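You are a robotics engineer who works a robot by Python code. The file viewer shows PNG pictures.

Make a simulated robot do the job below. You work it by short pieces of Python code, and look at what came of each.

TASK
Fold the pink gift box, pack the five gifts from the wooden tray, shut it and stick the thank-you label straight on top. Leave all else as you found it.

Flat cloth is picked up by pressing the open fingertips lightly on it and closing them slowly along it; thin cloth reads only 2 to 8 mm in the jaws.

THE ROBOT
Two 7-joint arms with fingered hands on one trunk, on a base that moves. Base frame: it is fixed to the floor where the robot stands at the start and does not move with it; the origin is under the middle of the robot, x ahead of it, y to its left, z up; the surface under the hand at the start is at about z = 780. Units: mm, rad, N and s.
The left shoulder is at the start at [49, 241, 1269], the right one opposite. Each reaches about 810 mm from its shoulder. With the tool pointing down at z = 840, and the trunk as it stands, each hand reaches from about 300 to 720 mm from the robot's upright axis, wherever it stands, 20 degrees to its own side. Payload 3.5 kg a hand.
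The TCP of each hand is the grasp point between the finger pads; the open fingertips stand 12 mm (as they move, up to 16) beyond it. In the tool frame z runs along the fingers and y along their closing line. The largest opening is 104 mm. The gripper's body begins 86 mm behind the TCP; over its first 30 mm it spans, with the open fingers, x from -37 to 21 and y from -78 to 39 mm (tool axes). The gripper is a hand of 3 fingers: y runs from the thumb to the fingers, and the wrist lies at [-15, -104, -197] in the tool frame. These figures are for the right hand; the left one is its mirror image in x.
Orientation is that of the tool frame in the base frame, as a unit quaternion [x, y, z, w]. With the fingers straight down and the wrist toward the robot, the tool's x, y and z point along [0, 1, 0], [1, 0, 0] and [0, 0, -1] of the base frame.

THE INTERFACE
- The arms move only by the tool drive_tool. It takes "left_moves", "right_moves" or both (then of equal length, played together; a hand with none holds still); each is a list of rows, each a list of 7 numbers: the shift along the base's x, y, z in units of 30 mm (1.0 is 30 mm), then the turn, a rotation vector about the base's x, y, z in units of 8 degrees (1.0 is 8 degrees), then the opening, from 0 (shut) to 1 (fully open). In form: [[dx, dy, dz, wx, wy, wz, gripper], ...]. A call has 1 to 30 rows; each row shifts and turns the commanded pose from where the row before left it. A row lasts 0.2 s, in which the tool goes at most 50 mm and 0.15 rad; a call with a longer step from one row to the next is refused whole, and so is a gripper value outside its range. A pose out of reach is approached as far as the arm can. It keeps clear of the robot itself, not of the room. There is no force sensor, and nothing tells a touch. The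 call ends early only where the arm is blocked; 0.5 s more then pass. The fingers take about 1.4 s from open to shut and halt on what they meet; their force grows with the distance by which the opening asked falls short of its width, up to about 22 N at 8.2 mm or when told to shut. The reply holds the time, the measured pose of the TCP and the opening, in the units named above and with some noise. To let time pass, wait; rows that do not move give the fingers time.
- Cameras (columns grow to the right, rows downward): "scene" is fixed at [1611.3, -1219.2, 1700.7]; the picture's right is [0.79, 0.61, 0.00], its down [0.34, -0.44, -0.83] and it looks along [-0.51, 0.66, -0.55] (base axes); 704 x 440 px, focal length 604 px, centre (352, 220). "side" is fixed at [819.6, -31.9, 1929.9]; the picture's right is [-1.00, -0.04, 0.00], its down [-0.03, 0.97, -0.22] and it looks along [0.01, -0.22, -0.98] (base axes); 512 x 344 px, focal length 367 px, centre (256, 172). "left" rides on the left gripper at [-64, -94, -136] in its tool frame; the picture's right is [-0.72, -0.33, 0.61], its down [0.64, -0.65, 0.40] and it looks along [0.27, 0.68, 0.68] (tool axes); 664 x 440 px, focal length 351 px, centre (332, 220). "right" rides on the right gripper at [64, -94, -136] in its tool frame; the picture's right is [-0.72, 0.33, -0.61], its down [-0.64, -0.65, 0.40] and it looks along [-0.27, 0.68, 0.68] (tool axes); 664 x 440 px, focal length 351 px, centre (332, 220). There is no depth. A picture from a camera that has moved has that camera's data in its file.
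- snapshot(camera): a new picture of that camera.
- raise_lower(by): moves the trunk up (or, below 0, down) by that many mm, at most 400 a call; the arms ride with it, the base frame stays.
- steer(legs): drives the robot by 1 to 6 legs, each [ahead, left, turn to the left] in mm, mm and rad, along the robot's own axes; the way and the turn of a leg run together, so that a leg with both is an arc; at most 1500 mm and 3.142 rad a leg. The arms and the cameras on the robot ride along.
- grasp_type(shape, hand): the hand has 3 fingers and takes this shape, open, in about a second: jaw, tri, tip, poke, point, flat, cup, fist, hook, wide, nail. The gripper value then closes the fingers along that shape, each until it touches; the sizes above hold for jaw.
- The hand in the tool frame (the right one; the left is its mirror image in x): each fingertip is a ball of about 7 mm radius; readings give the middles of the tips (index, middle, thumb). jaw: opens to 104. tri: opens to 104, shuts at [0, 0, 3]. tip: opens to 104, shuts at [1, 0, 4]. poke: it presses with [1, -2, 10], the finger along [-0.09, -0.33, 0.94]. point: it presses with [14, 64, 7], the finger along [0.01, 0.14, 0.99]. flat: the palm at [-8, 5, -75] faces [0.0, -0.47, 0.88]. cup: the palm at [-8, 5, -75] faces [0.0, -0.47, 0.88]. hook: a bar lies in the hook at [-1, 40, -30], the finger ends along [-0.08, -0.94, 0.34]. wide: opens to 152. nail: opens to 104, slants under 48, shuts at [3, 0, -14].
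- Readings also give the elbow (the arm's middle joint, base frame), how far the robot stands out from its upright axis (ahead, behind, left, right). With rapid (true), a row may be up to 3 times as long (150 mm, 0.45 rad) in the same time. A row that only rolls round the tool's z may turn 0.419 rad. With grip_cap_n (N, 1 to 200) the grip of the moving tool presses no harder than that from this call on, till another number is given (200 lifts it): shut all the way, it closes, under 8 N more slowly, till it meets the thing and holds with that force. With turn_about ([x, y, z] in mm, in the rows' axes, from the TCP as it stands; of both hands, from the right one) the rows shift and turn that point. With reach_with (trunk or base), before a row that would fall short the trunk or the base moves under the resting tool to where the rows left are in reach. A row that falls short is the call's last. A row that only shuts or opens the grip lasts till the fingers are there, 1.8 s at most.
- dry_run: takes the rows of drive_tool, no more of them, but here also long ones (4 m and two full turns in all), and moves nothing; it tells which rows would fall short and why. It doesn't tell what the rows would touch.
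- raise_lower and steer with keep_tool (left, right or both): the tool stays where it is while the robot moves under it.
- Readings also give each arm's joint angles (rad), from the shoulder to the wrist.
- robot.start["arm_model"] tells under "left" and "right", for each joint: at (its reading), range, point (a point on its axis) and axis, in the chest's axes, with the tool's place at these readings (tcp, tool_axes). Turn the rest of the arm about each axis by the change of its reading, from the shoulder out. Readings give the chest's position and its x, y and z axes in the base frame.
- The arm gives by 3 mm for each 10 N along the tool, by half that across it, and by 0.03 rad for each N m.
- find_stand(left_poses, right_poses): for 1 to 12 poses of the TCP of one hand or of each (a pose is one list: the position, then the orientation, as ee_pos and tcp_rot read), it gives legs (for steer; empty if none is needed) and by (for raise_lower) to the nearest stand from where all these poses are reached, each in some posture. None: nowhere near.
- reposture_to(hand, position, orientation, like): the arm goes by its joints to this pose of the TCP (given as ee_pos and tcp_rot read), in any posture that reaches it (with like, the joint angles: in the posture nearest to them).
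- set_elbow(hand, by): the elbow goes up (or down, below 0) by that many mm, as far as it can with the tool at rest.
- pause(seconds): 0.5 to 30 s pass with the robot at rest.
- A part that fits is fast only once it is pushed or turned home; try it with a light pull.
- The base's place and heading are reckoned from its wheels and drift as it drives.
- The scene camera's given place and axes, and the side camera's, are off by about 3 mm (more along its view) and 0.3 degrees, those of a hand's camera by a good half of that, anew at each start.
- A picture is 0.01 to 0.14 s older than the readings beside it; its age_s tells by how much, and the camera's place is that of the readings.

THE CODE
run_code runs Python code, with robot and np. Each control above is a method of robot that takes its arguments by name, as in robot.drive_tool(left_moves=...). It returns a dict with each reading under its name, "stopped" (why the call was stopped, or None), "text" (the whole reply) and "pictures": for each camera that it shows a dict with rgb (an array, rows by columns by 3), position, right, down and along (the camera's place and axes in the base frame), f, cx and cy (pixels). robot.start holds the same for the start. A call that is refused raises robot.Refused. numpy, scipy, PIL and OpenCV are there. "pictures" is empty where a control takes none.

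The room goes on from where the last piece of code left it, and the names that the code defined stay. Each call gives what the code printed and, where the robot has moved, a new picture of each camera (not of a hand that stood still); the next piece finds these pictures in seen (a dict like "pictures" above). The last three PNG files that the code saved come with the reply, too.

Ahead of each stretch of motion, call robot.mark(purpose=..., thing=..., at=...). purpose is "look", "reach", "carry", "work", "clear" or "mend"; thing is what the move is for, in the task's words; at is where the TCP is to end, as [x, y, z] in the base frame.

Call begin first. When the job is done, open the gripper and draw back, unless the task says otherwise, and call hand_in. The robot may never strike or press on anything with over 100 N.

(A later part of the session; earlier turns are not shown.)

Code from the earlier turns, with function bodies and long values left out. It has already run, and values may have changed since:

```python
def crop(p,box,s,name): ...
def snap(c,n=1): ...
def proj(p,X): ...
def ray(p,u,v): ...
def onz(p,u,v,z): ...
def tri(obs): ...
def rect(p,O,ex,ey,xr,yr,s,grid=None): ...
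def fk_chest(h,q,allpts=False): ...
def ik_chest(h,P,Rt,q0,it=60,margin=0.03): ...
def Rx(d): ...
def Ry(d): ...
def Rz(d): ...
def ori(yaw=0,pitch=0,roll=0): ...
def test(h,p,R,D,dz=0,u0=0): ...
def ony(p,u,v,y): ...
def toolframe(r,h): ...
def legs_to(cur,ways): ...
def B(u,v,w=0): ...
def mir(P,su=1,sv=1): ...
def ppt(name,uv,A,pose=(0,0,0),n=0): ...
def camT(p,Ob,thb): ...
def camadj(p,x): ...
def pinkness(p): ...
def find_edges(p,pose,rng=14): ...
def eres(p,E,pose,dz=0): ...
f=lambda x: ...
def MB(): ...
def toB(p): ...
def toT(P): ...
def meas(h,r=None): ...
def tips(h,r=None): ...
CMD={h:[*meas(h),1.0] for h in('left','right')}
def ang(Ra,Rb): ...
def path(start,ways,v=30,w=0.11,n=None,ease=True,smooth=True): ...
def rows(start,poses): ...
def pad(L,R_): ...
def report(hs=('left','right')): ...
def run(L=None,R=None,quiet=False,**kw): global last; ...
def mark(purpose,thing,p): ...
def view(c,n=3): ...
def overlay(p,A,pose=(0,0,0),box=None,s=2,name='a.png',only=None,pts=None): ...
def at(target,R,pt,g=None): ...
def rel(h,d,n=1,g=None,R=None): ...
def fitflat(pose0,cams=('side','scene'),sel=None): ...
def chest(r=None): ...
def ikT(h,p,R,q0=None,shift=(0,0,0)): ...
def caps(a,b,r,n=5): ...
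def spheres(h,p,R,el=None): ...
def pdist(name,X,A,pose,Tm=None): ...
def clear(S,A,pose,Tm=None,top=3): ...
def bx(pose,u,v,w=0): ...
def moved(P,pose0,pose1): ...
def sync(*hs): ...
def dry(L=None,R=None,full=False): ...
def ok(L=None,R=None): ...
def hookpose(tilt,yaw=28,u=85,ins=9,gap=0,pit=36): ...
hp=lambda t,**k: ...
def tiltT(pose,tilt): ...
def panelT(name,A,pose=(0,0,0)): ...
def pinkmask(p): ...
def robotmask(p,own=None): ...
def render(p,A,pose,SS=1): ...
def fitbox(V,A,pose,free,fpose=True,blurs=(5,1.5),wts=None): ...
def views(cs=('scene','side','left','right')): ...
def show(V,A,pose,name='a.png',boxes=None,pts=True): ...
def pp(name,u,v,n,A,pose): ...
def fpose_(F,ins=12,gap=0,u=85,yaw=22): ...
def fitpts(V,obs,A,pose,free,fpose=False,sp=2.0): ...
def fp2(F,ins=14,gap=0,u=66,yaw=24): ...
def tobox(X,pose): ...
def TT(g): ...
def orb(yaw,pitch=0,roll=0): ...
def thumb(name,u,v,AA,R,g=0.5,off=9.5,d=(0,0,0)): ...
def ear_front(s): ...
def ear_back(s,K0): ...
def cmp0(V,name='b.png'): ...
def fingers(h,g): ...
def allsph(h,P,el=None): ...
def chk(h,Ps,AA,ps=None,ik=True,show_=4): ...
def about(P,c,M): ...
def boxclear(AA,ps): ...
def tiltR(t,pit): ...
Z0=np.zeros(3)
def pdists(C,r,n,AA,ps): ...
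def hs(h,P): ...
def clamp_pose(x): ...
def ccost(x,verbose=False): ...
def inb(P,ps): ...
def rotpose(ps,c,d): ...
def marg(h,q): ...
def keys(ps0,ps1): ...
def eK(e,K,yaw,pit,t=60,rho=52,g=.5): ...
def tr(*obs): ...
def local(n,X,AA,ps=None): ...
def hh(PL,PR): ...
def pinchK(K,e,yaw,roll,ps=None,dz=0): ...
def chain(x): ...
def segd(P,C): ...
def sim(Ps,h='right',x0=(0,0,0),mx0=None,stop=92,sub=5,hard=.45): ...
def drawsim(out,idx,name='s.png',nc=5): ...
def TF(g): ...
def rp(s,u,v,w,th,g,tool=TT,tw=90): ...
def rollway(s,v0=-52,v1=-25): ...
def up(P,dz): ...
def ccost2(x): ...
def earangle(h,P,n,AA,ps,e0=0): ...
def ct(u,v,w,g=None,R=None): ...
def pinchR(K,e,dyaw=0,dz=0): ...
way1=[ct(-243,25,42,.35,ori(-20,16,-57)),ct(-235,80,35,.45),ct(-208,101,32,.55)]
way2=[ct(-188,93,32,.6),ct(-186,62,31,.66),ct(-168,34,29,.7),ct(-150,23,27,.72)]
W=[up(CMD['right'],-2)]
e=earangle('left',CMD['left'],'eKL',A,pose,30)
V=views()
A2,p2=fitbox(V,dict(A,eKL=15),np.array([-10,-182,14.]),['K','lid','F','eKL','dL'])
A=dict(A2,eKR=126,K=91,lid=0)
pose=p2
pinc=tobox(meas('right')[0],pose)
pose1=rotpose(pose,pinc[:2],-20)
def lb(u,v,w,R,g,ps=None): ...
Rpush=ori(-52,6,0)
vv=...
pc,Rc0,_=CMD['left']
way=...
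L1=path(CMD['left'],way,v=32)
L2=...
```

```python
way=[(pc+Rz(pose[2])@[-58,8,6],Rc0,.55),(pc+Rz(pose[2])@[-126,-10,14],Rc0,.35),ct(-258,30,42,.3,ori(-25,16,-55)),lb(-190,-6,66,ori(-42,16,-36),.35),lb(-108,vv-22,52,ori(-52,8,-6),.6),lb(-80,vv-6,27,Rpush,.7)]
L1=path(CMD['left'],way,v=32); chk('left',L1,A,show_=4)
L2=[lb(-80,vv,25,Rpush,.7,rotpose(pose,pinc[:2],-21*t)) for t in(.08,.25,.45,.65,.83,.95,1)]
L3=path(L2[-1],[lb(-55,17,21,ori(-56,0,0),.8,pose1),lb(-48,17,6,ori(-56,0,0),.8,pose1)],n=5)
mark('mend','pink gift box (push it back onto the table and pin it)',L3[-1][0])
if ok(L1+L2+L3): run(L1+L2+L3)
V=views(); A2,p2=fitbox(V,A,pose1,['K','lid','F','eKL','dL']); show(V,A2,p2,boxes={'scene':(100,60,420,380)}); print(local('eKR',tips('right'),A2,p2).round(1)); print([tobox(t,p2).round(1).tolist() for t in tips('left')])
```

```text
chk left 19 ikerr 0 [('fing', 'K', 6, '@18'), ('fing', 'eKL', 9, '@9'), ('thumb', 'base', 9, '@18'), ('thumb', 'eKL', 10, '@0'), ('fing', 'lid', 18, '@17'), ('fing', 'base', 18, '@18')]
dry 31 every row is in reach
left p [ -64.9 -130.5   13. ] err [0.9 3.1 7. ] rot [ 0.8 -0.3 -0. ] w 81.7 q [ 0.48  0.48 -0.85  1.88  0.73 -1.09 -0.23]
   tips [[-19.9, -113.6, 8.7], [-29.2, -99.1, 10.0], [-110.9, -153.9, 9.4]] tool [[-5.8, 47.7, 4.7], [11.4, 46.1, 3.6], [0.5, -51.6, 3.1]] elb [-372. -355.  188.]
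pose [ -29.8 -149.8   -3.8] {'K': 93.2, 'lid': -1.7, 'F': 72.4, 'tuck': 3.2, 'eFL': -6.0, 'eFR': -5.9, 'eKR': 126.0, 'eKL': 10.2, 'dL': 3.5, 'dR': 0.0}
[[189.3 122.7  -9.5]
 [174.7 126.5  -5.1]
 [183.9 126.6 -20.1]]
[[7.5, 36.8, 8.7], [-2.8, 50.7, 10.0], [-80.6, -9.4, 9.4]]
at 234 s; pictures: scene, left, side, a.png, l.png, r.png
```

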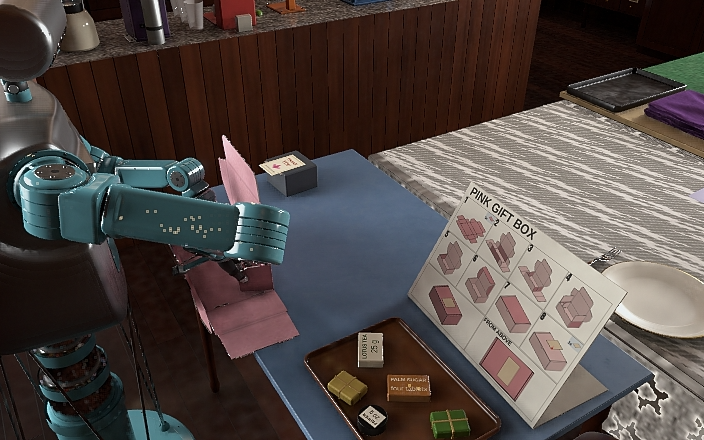

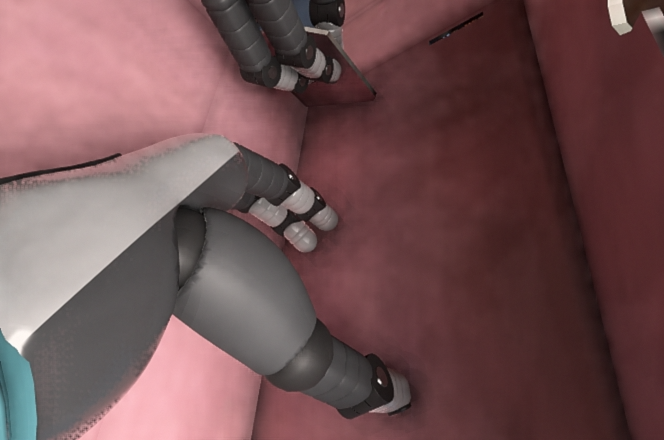

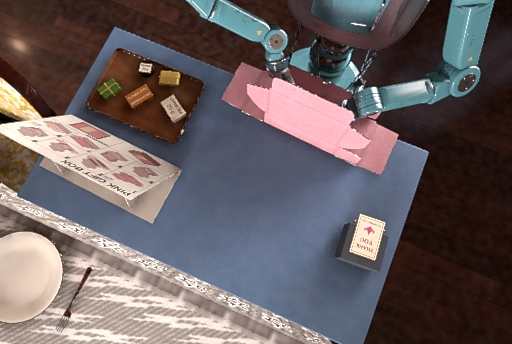

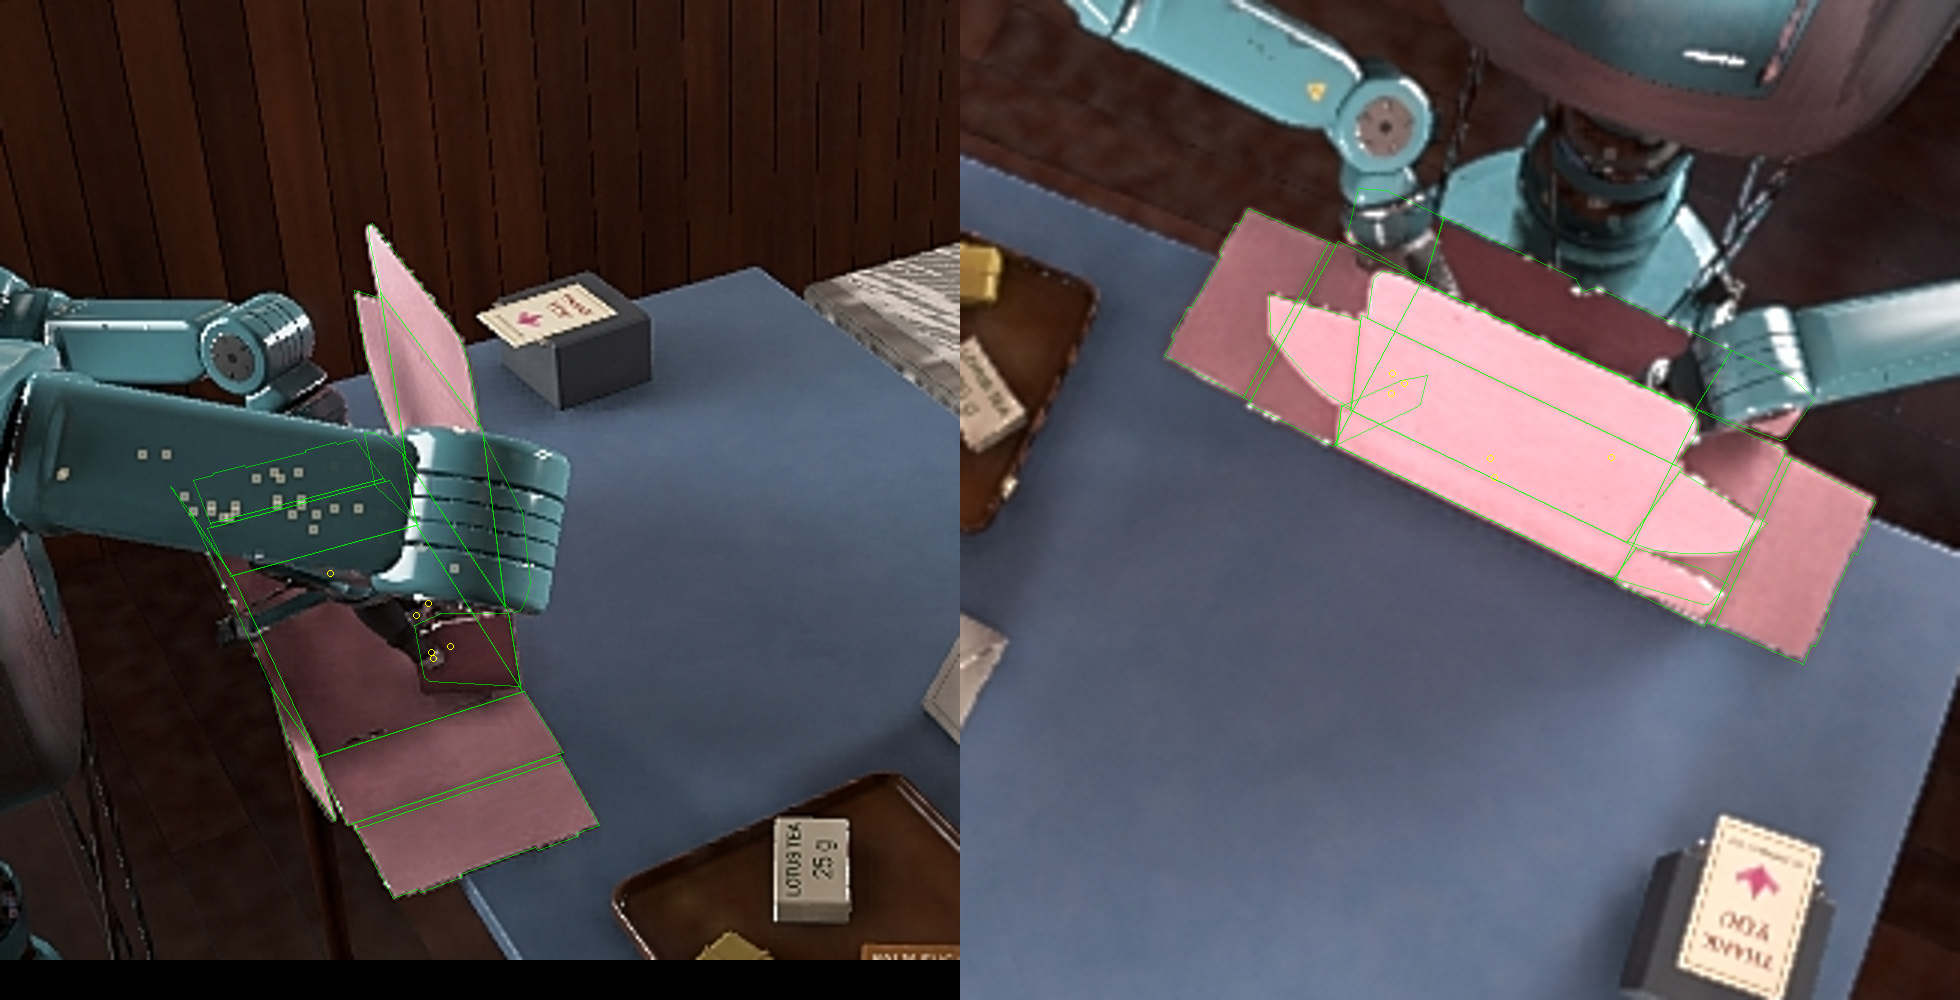

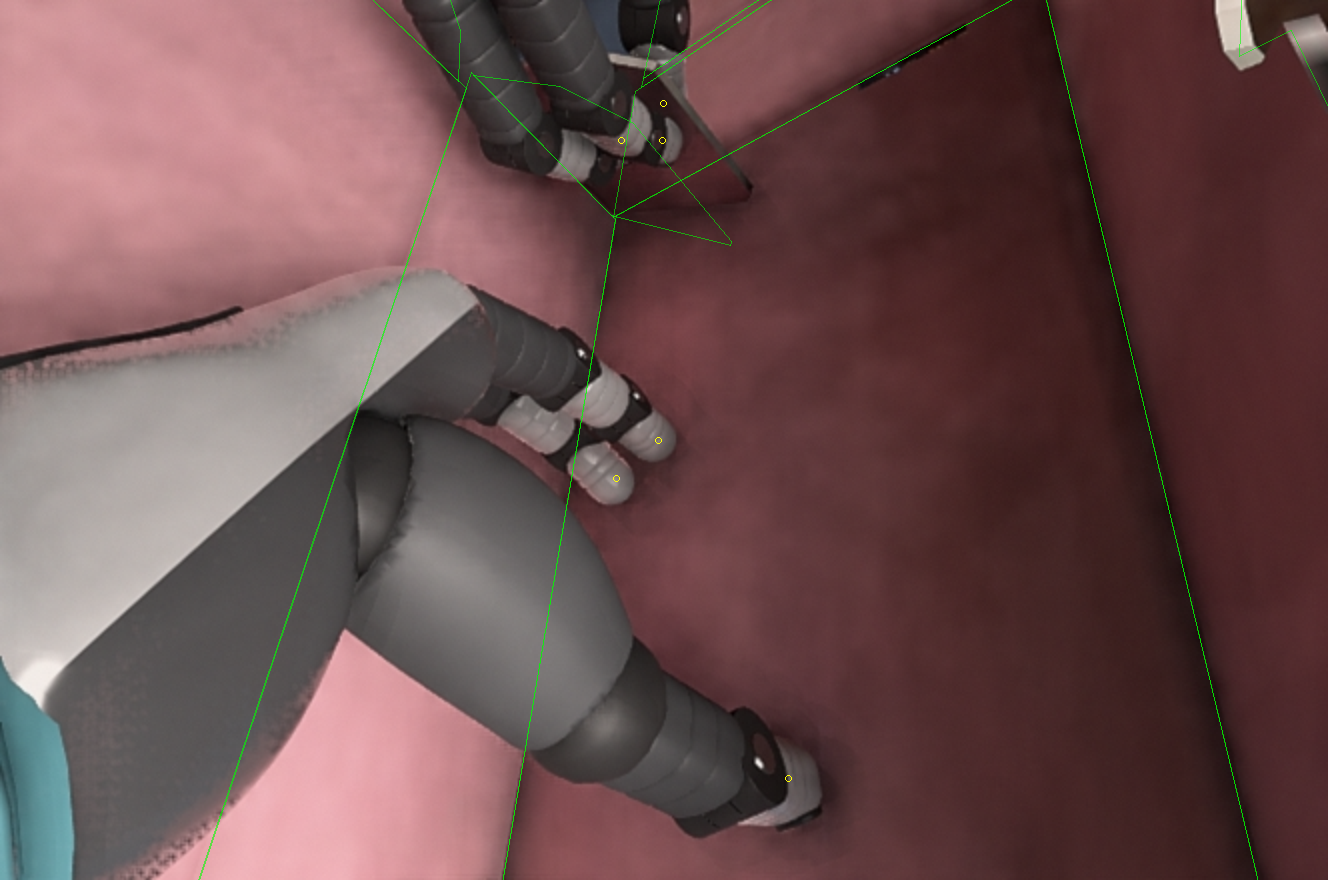

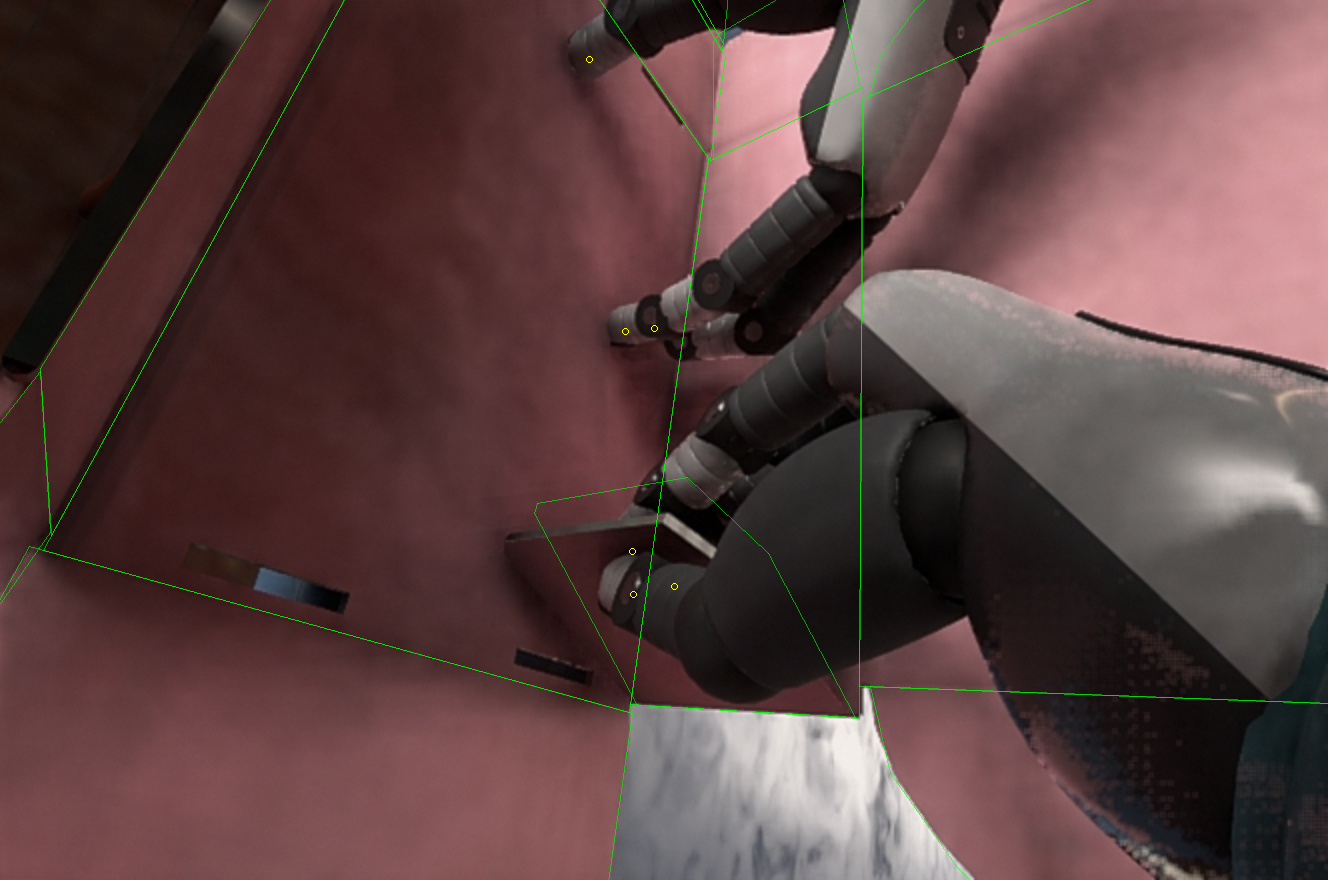

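```python
pose=p2; A=dict(A2,eKR=112,eKL=5,dL=1)
T3=tips('right'); cpt=(T3[2]+(T3[0]+T3[1])/2)/2; lc=local('eKR',cpt,A); pm,Rm=meas('right'); tp=Rm.T@(cpt-pm); print(lc)
Rr0=CMD['right'][1]
def pinchR(K,e,dyaw=0,dz=0,g=0): return at(pp('eKR',lc[0],lc[1],0,{'K':K,'eKR':e},pose)+[0,0,dz],Rz(dyaw)@Rr0,tp,g)
W1=path(CMD['right'],[pinchR(84,122,-3),pinchR(74,136,-8)],n=5)
Pq=W1[-1]; th0=Pq[0]+Pq[1]@TT(0)
Rq2=orb(60,8,-10)
def thb(u,v,w,R,g): return at(bx(pose,u,v,w),R,TT(g),g)
print(tobox(th0,pose))
W2=path(Pq,[at(th0+Rz(pose[2])@[2,-2,0],Pq[1],TT(.22),.22),thb(112,8,68,Rq2,.3),thb(150,-45,98,orb(55,18,-3),.35),thb(184,-100,100,orb(48,26),.4)],v=26)
chk('right',[W1[-1]],dict(A,K=74,eKR=136),show_=4); chk('right',W2[3:],dict(A,K=55,eKR=85),show_=3); PLm=(*meas('left'),.8); print([hh(PLm,P)[0] for P in W1+W2])
mark('work','right back ear of the pink gift box',W1[-1][0])
if ok(None,W1+W2):
    run(None,W1,quiet=True); print(local('eKR',tips('right'),dict(A,K=74,eKR=136)).round(1),meas('right')[0]-CMD['right'][0])
    mark('reach','right front ear of the pink gift box',W2[-1][0]); run(None,W2)
V=views(); A2,p2=fitbox(V,dict(A,K=60,eKR=85),pose,['K','lid','tuck','F','eKL','eKR']); show(V,A2,p2,boxes={'scene':(100,60,420,380)})
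```

```text
[184.55 125.62   0.62]
[90.97 47.77 53.34]
 chk right 1 ikerr 0 [('fing', 'eKR', -5, '@0'), ('thumb', 'eKR', 0, '@0'), ('fing', 'K', 16, '@0')]
 chk right 8 ikerr 17 [('thumb', 'eKR', 18, '@0'), ('thumb', 'eFR', 23, '@7')]
[27, 23, 20, 20, 21, 19, 16, 18, 25, 42, 65, 88, 107, 125, 142, 157]
dry 16 right hand would fall short: row 14, 15, 16 (row 14: joint 4 at its end (1 is at the shoulder); short by 9.0 mm and 0.017 rad; the last pose is in reach with the trunk moved by 50.0 mm; with reach_with the robot looks for a place from which the rows are in reach)
pose [ -29.8 -150.1   -3.8] {'K': 96.7, 'lid': -22.8, 'F': 72.5, 'tuck': -17.2, 'eFL': -6.0, 'eFR': -5.9, 'eKR': 98.4, 'eKL': 14.6, 'dL': 1.0, 'dR': 0.0}
at 234 s; pictures: scene, side, a.png, l.png, r.png
```

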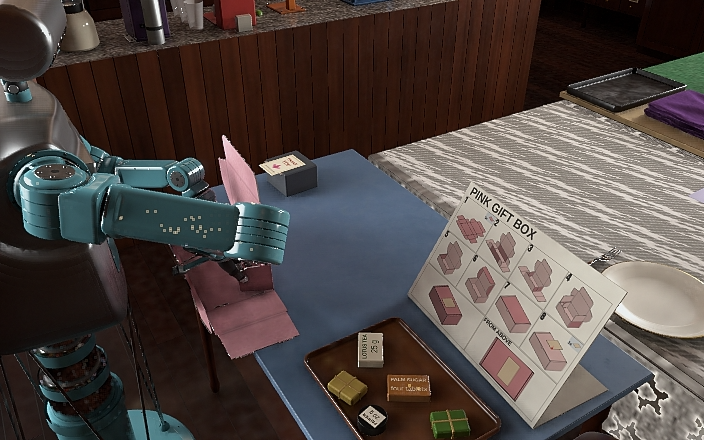

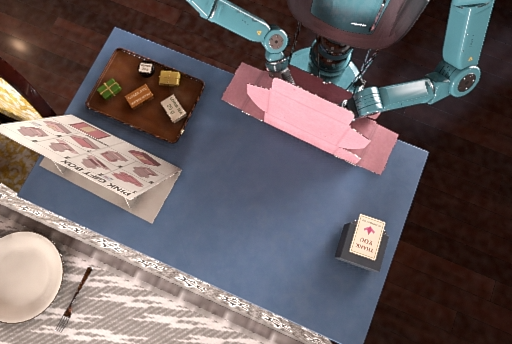

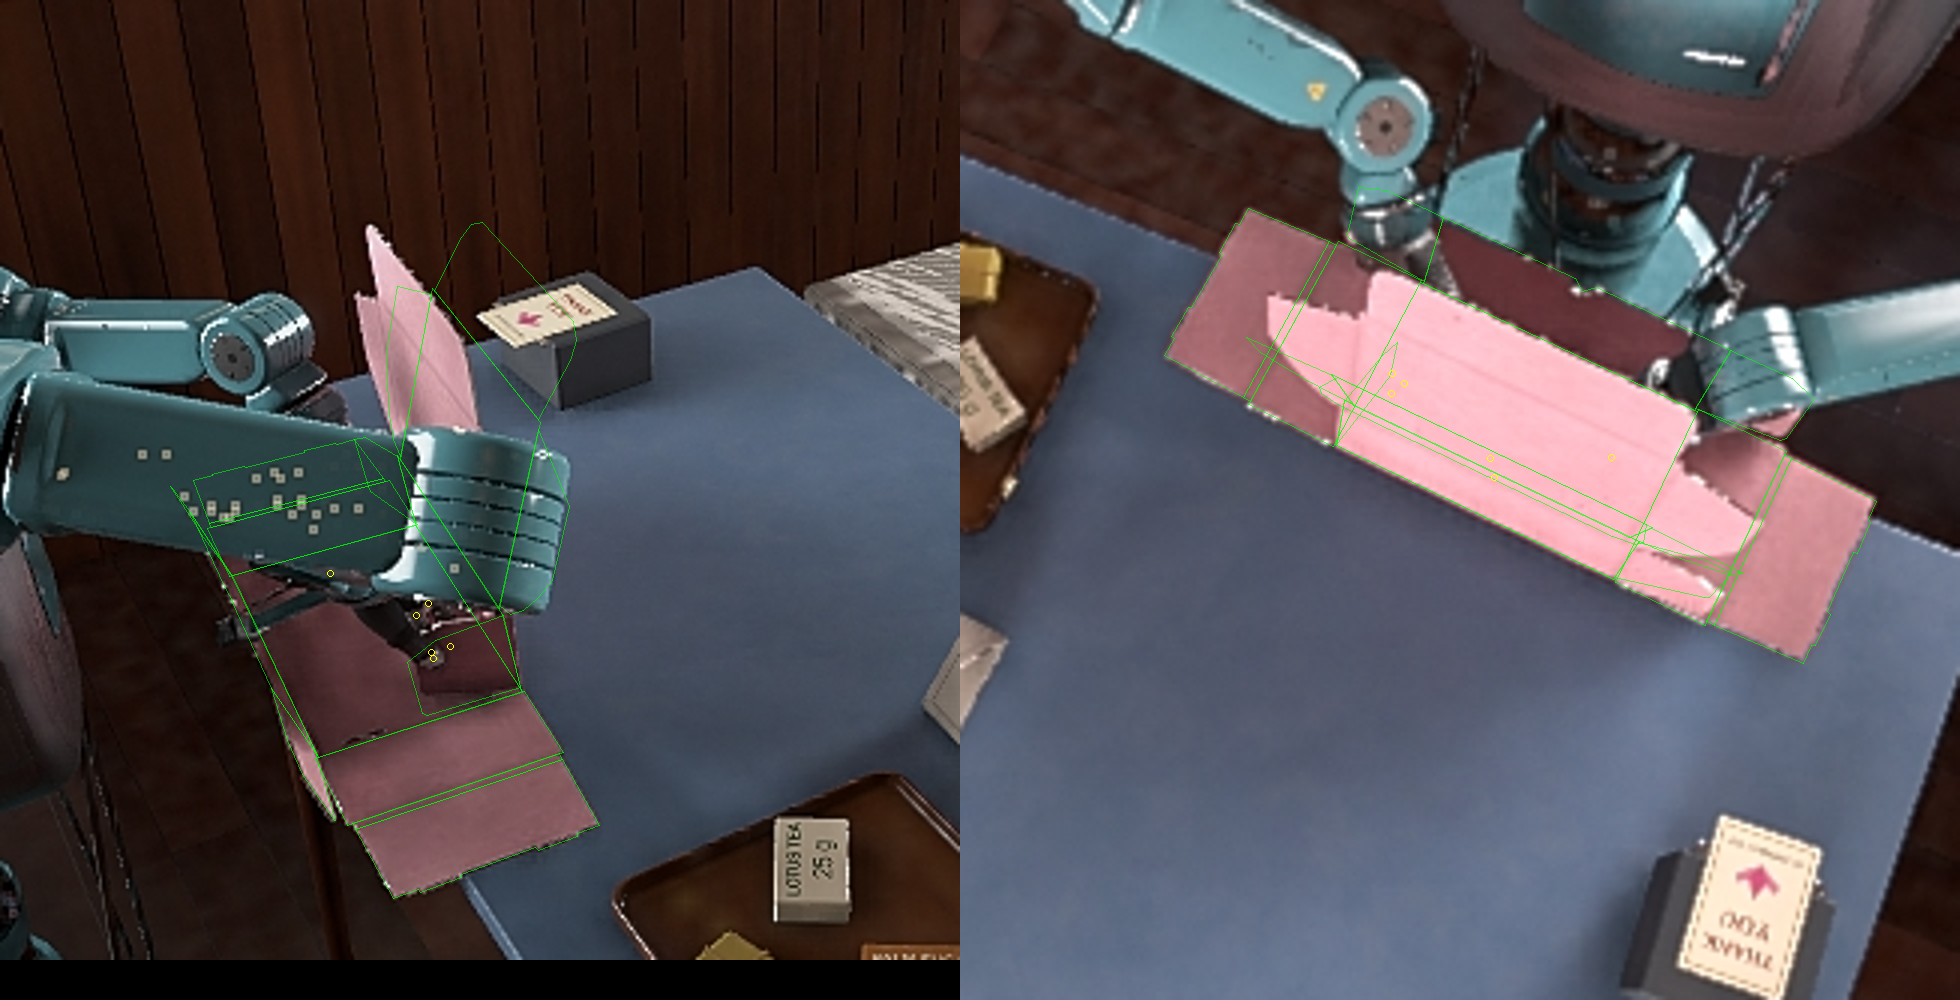

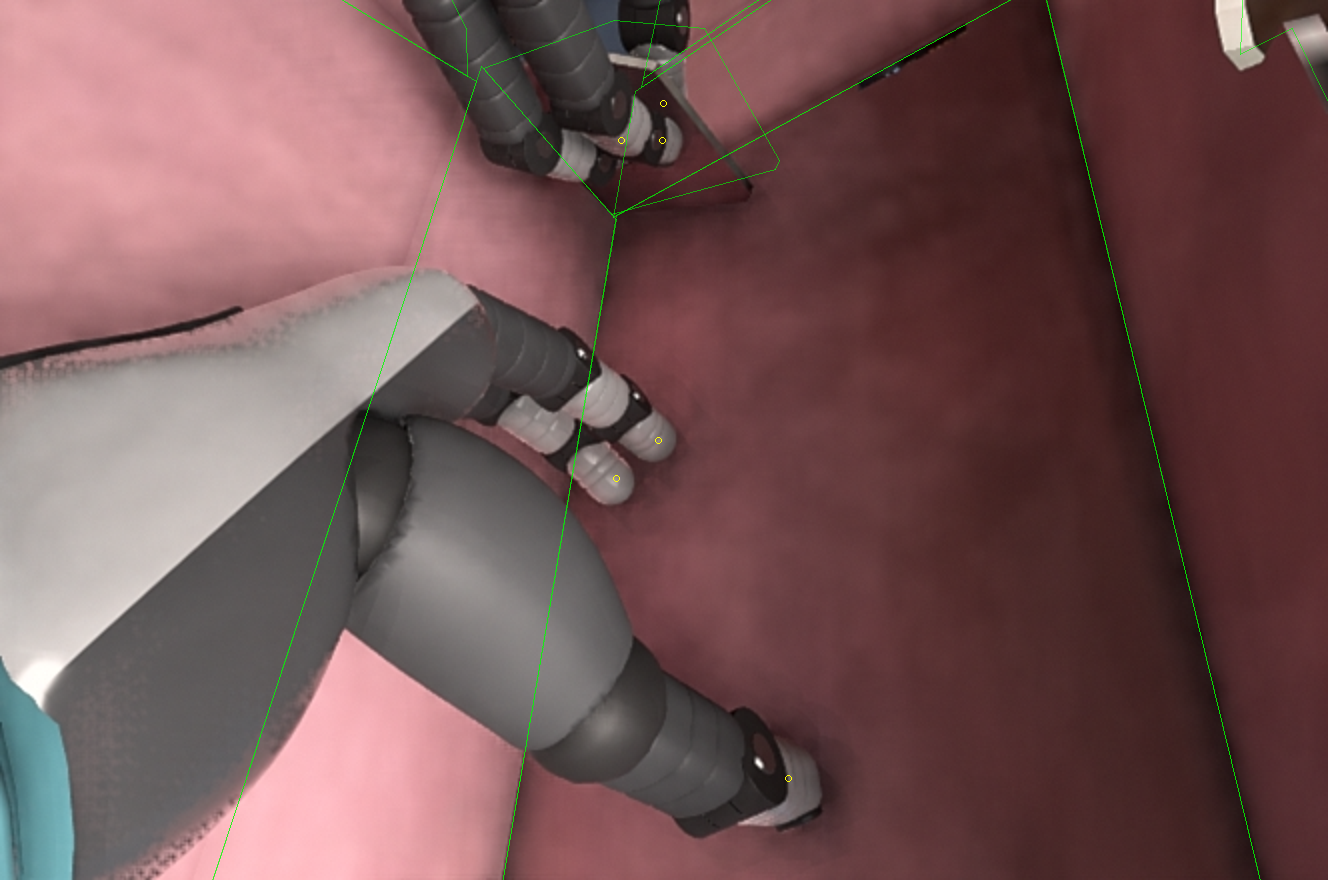

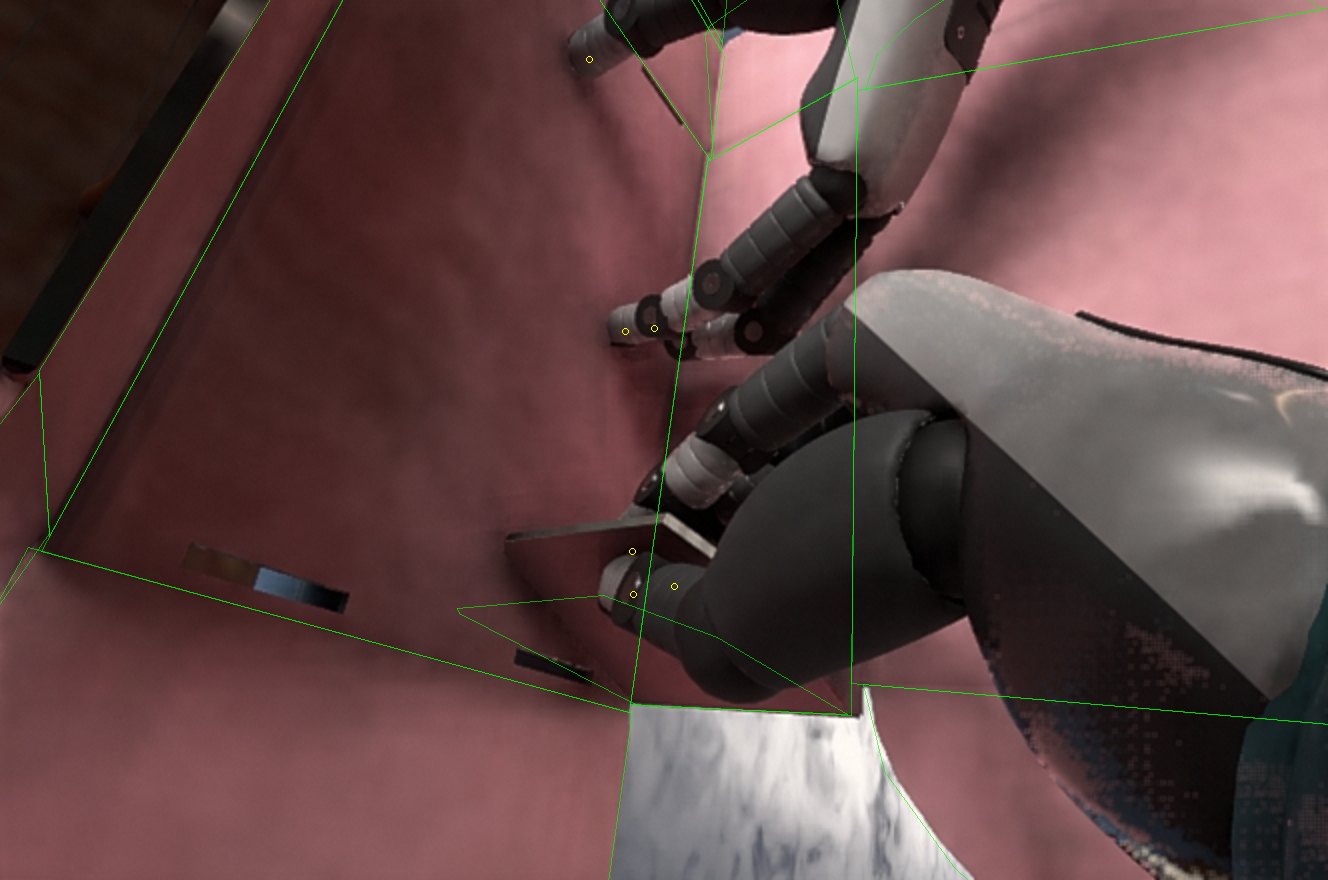

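```python
def eF(s,e,yaw,pit,roll=0,t=64,rho=28,F=73,g=.45,d=(0,0,0)):
    n='eF'+('R' if s>0 else 'L'); return thumb(n,s*(125.5+t),-81.5-rho,{'F':F,n:e},orb(s*yaw,pit,s*roll),g=g,d=d)
AF=dict(A,K=55,eKR=85,F=73,eFR=-4)
for yaw,pit,roll in[(48,26,0),(55,35,0),(60,38,10),(60,35,-10),(65,35,0),(50,30,20),(45,25,25)]:
    o=[]
    for d in((0,-6,0),(5,-25,62)):
        P=eF(1,-4,yaw,pit,roll,d=d); q,e,er,el=ikT('right',P[0],P[1]); o.append((round(e),round(q[3],2)))
    print(yaw,pit,roll,o,end=''); chk('right',[eF(1,-4,yaw,pit,roll,d=(0,-6,0))],AF,ik=False,show_=2)
```

```text
48 26 0 [(0, np.float64(2.32)), (15, np.float64(2.48))] chk right 1 ikerr 0 [('thumb', 'eFR', 6, '@0'), ('fing', 'eFR', 12, '@0'), ('palm', 'eFR', 22, '@0'), ('thenar', 'eFR', 23, '@0')]
55 35 0 [(0, np.float64(2.2)), (0, np.float64(2.45))] chk right 1 ikerr 0 [('fing', 'eFR', 6, '@0'), ('thumb', 'eFR', 6, '@0'), ('palm', 'eFR', 25, '@0'), ('thenar', 'eFR', 26, '@0')]
60 38 10 [(0, np.float64(2.06)), (0, np.float64(2.31))] chk right 1 ikerr 0 [('fing', 'eFR', 2, '@0'), ('thumb', 'eFR', 3, '@0'), ('thenar', 'eFR', 22, '@0'), ('palm', 'eFR', 28, '@0')]
60 35 -10 [(0, np.float64(2.23)), (0, np.float64(2.47))] chk right 1 ikerr 0 [('fing', 'eFR', 3, '@0'), ('thumb', 'eFR', 6, '@0'), ('palm', 'eFR', 24, '@0'), ('thenar', 'eFR', 30, '@0')]
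65 35 0 [(0, np.float64(2.15)), (0, np.float64(2.39))] chk right 1 ikerr 0 [('fing', 'eFR', -2, '@0'), ('thumb', 'eFR', 5, '@0'), ('thenar', 'eFR', 24, '@0'), ('palm', 'eFR', 25, '@0')]
50 30 20 [(0, np.float64(2.1)), (0, np.float64(2.34))] chk right 1 ikerr 0 [('thumb', 'eFR', 0, '@0'), ('fing', 'eFR', 10, '@0'), ('thenar', 'eFR', 18, '@0'), ('palm', 'eFR', 29, '@0')]
45 25 25 [(0, np.float64(2.11)), (0, np.float64(2.35))] chk right 1 ikerr 0 [('thumb', 'eFR', -2, '@0'), ('fing', 'eFR', 14, '@0'), ('thenar', 'eFR', 16, '@0')]
at 234 s; pictures: none, as the robot has not moved
```

```python
W2=path(Pq,[at(th0+Rz(pose[2])@[2,-2,0],Pq[1],TT(.22),.22),thb(112,8,68,orb(62,10,-5),.3),thb(152,-48,96,orb(58,22,10),.38),thb(190,-112,94,orb(52,30,17),.45)],v=26)
chk('right',W2[3:],dict(A,K=55,eKR=85),show_=3)
mark('work','right back ear of the pink gift box',W1[-1][0])
if ok(None,W1+W2):
    run(None,W1,quiet=True); print(local('eKR',tips('right'),dict(A,K=74,eKR=136)).round(1),meas('right')[0]-CMD['right'][0])
    mark('reach','right front ear of the pink gift box',W2[-1][0]); run(None,W2)
    V=views(); A2,p2=fitbox(V,dict(A,K=60,eKR=85),pose,['K','lid','tuck','F','eKL','eKR']); show({c:V[c] for c in('scene','side','left')},A2,p2,boxes={'scene':(100,60,420,380)})
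```

```text
chk right 9 ikerr 0 [('thumb', 'eFR', 17, '@8'), ('thumb', 'eKR', 18, '@1')]
dry 17 every row is in reach
[[189.9 123.8   4.3]
 [177.8 132.6   6.3]
 [185.7 125.9  -7.9]] [0.64 0.39 1.46]
right p [ 134.2 -255.5  111.4] err [ 0.3  1.1 -0.6] rot [ 0.  -0.1  0.3] w 46.5 q [-0.22  1.33 -0.58  2.37 -0.47  0.07  1.42]
   tips [[109.4, -242.8, 124.5], [118.1, -228.5, 120.1], [153.3, -273.1, 94.0]] tool [[6.0, 29.9, 4.0], [-11.3, 30.3, 4.3], [-0.1, -31.2, 2.2]] elb [ 520. -469.  347.]
pose [ -28.3 -150.8   -3.7] {'K': 41.3, 'lid': -0.7, 'F': 73.5, 'tuck': -2.6, 'eFL': -6.0, 'eFR': -5.9, 'eKR': 77.2, 'eKL': 1.4, 'dL': 1.0, 'dR': 0.0}
at 238 s; pictures: scene, right, side, a.png, l.png
```

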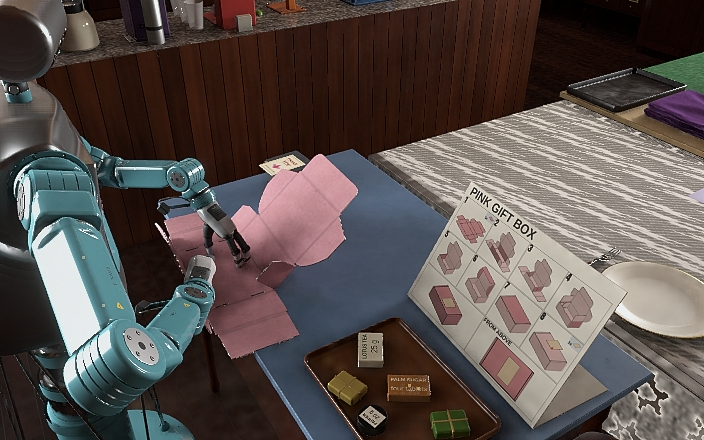

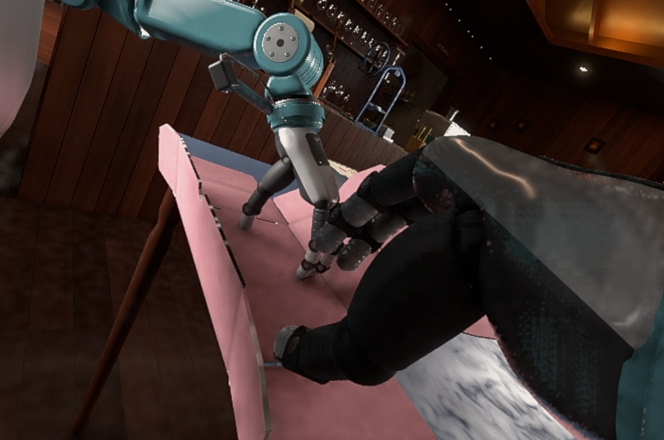

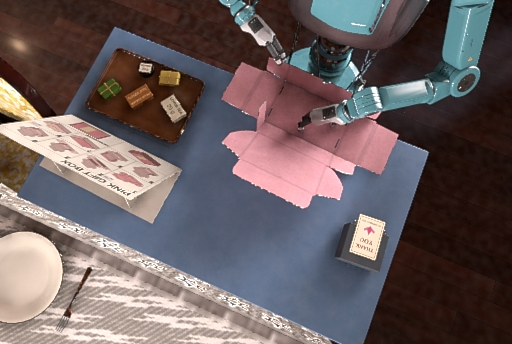

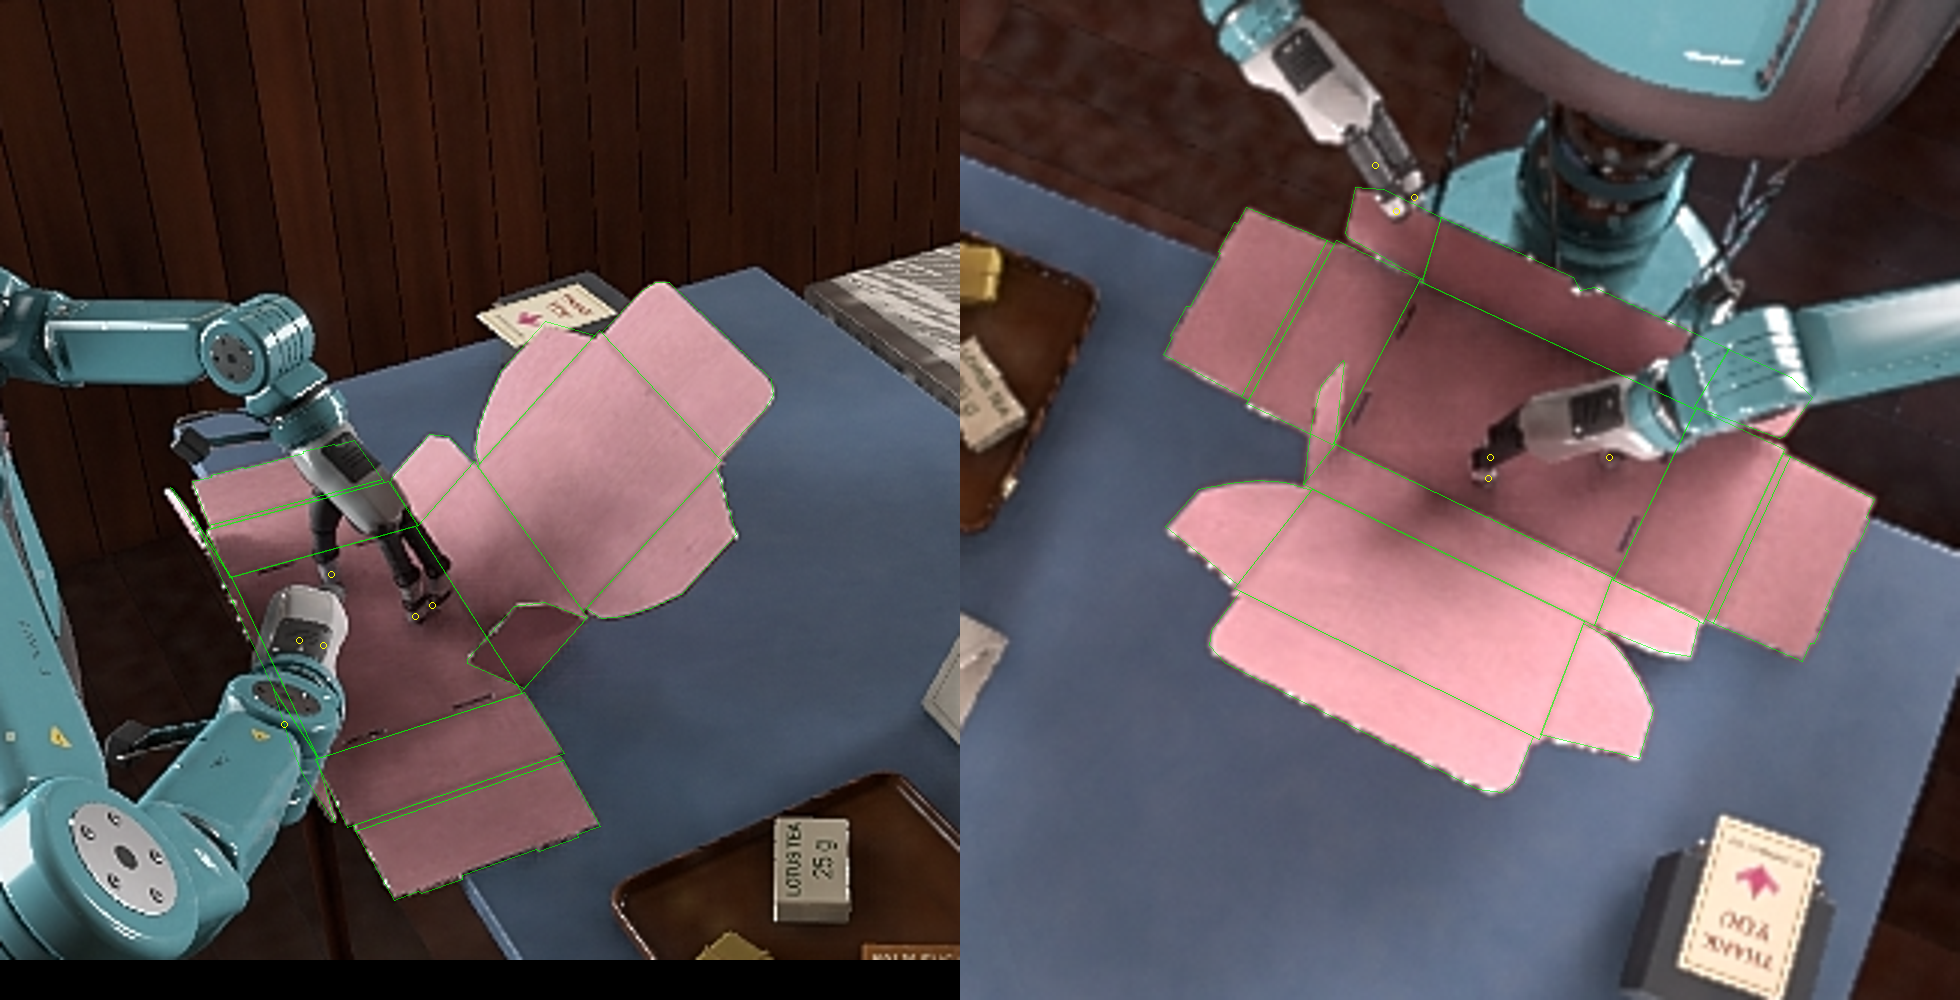

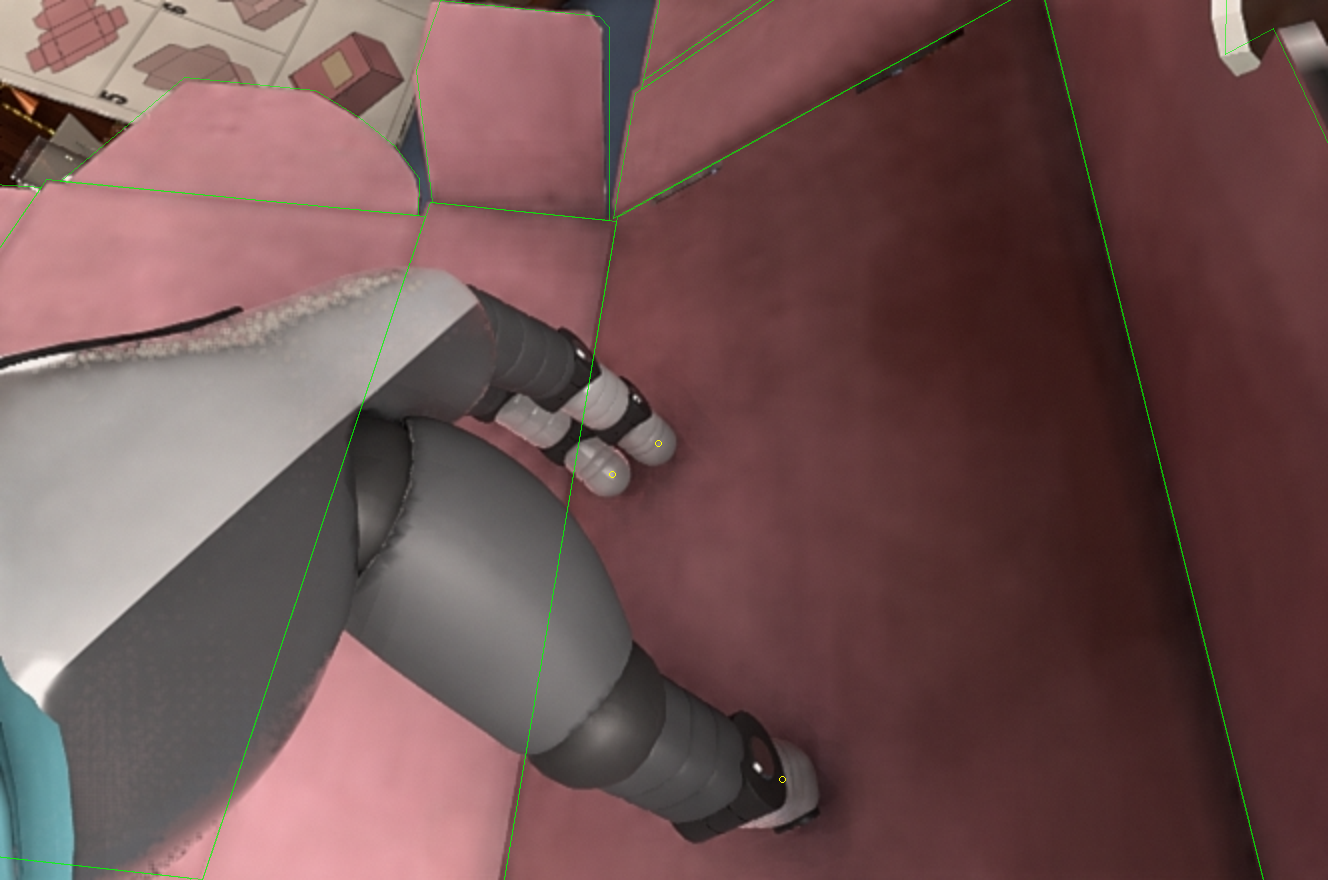

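```python
A=dict(A2); pose=p2
pre=[eF(1,-5,50,30,15,d=(0,-11,6))]
arc=[eF(1,5,52,30,12,F=76),eF(1,30,60,29,8,F=78),eF(1,60,70,27,3,F=77),eF(1,90,82,25,0,F=74),eF(1,115,90,22,-2,F=72,t=65),eF(1,134,96,20,-4,F=71,t=67)]
W0=path(CMD['right'],pre,v=26); W1=path(pre[-1],arc,v=17,ease=False)
chk('right',W0,A,show_=3); e=0;o=[]
for P in W1: e=earangle('right',P,'eFR',dict(A,F=73),pose,e); o.append(e)
print(o,[hh(PLm,P)[0] for P in W1]); chk('right',[W1[-1]],dict(A,F=72,eFR=e),show_=5); ok(None,W0+W1)
```

```text
chk right 3 ikerr 0 [('thumb', 'eFR', -3, '@1'), ('fing', 'eFR', 6, '@2'), ('thenar', 'eFR', 26, '@2')]
[np.float64(3.0), np.float64(18.0), np.float64(33.0), np.float64(49.0), np.float64(64.0), np.float64(79.0), np.float64(93.0), np.float64(108.0), np.float64(121.0), np.float64(135.0)] [142, 131, 118, 102, 87, 73, 61, 51, 45, 44]
 chk right 1 ikerr 0 [('thumb', 'eFR', 1, '@0'), ('thenar', 'eFR', 21, '@0')]
dry 13 every row is in reach
at 238 s; pictures: scene, side
```

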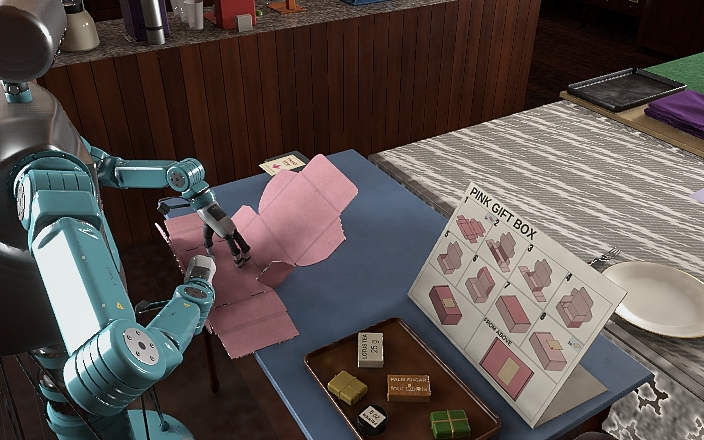

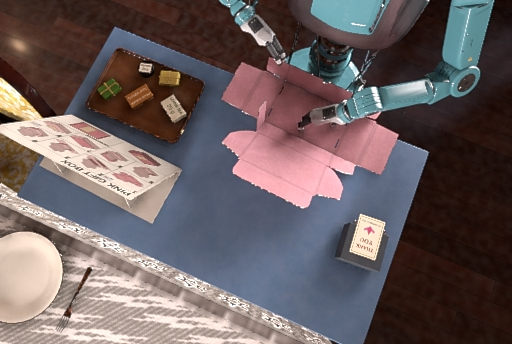

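```python
pre=[eF(1,-5,48,30,15,d=(0,-27,52)),eF(1,-5,48,30,15,d=(0,-12,6))]
W0=path(CMD['right'],pre,v=22); W1=path(pre[-1],arc,v=17,ease=False); chk('right',W0,A,show_=3)
anchR=lb(72,8,6,ori(32,0,0),.6)
W2=path(W1[-1],[thb(74,-12,44,orb(88,16,-3),.42),lb(68,6,42,ori(55,6,0),.5),up(anchR,18),anchR],v=24)
chk('right',W2[3:],dict(A,eFR=77),show_=5); print([hh(PLm,P)[0] for P in W2]); chk('right',[up(anchR,7)],dict(A,K=88,eKR=77,eFR=77),show_=6)
mark('work','right front ear of the pink gift box',W1[-1][0])
if ok(None,W0+W1+W2):
    run(None,W0+W1,quiet=True); V=views(('side','left','right')); A2,p2=fitbox(V,dict(A,eFR=135),pose,['F']); overlay(V['left'],A2,p2,None,1,'l.png'); overlay(V['right'],A2,p2,None,1,'r.png')
```

```text
chk right 4 ikerr 0 [('fing', 'eFR', 2, '@2'), ('thumb', 'eFR', 6, '@3'), ('thenar', 'eFR', 27, '@3')]
 chk right 10 ikerr 0 [('thumb', 'base', -8, '@9'), ('fing', 'base', -8, '@9')]
[23, 6, 2, -1, -1, -1, 0, -2, -3, -2, 1, 3, 4]
 chk right 1 ikerr 0 [('fing', 'base', -1, '@0'), ('thumb', 'base', -1, '@0'), ('fing', 'K', 9, '@0')]
dry 27 every row is in reach
pose [ -27.6 -151.1   -3.5] {'K': 41.3, 'lid': -0.7, 'F': 74.1, 'tuck': -2.6, 'eFL': -6.0, 'eFR': 135.0, 'eKR': 77.2, 'eKL': 1.4, 'dL': 1.0, 'dR': 0.0}
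at 242 s; pictures: scene, right, side, l.png, r.png
```

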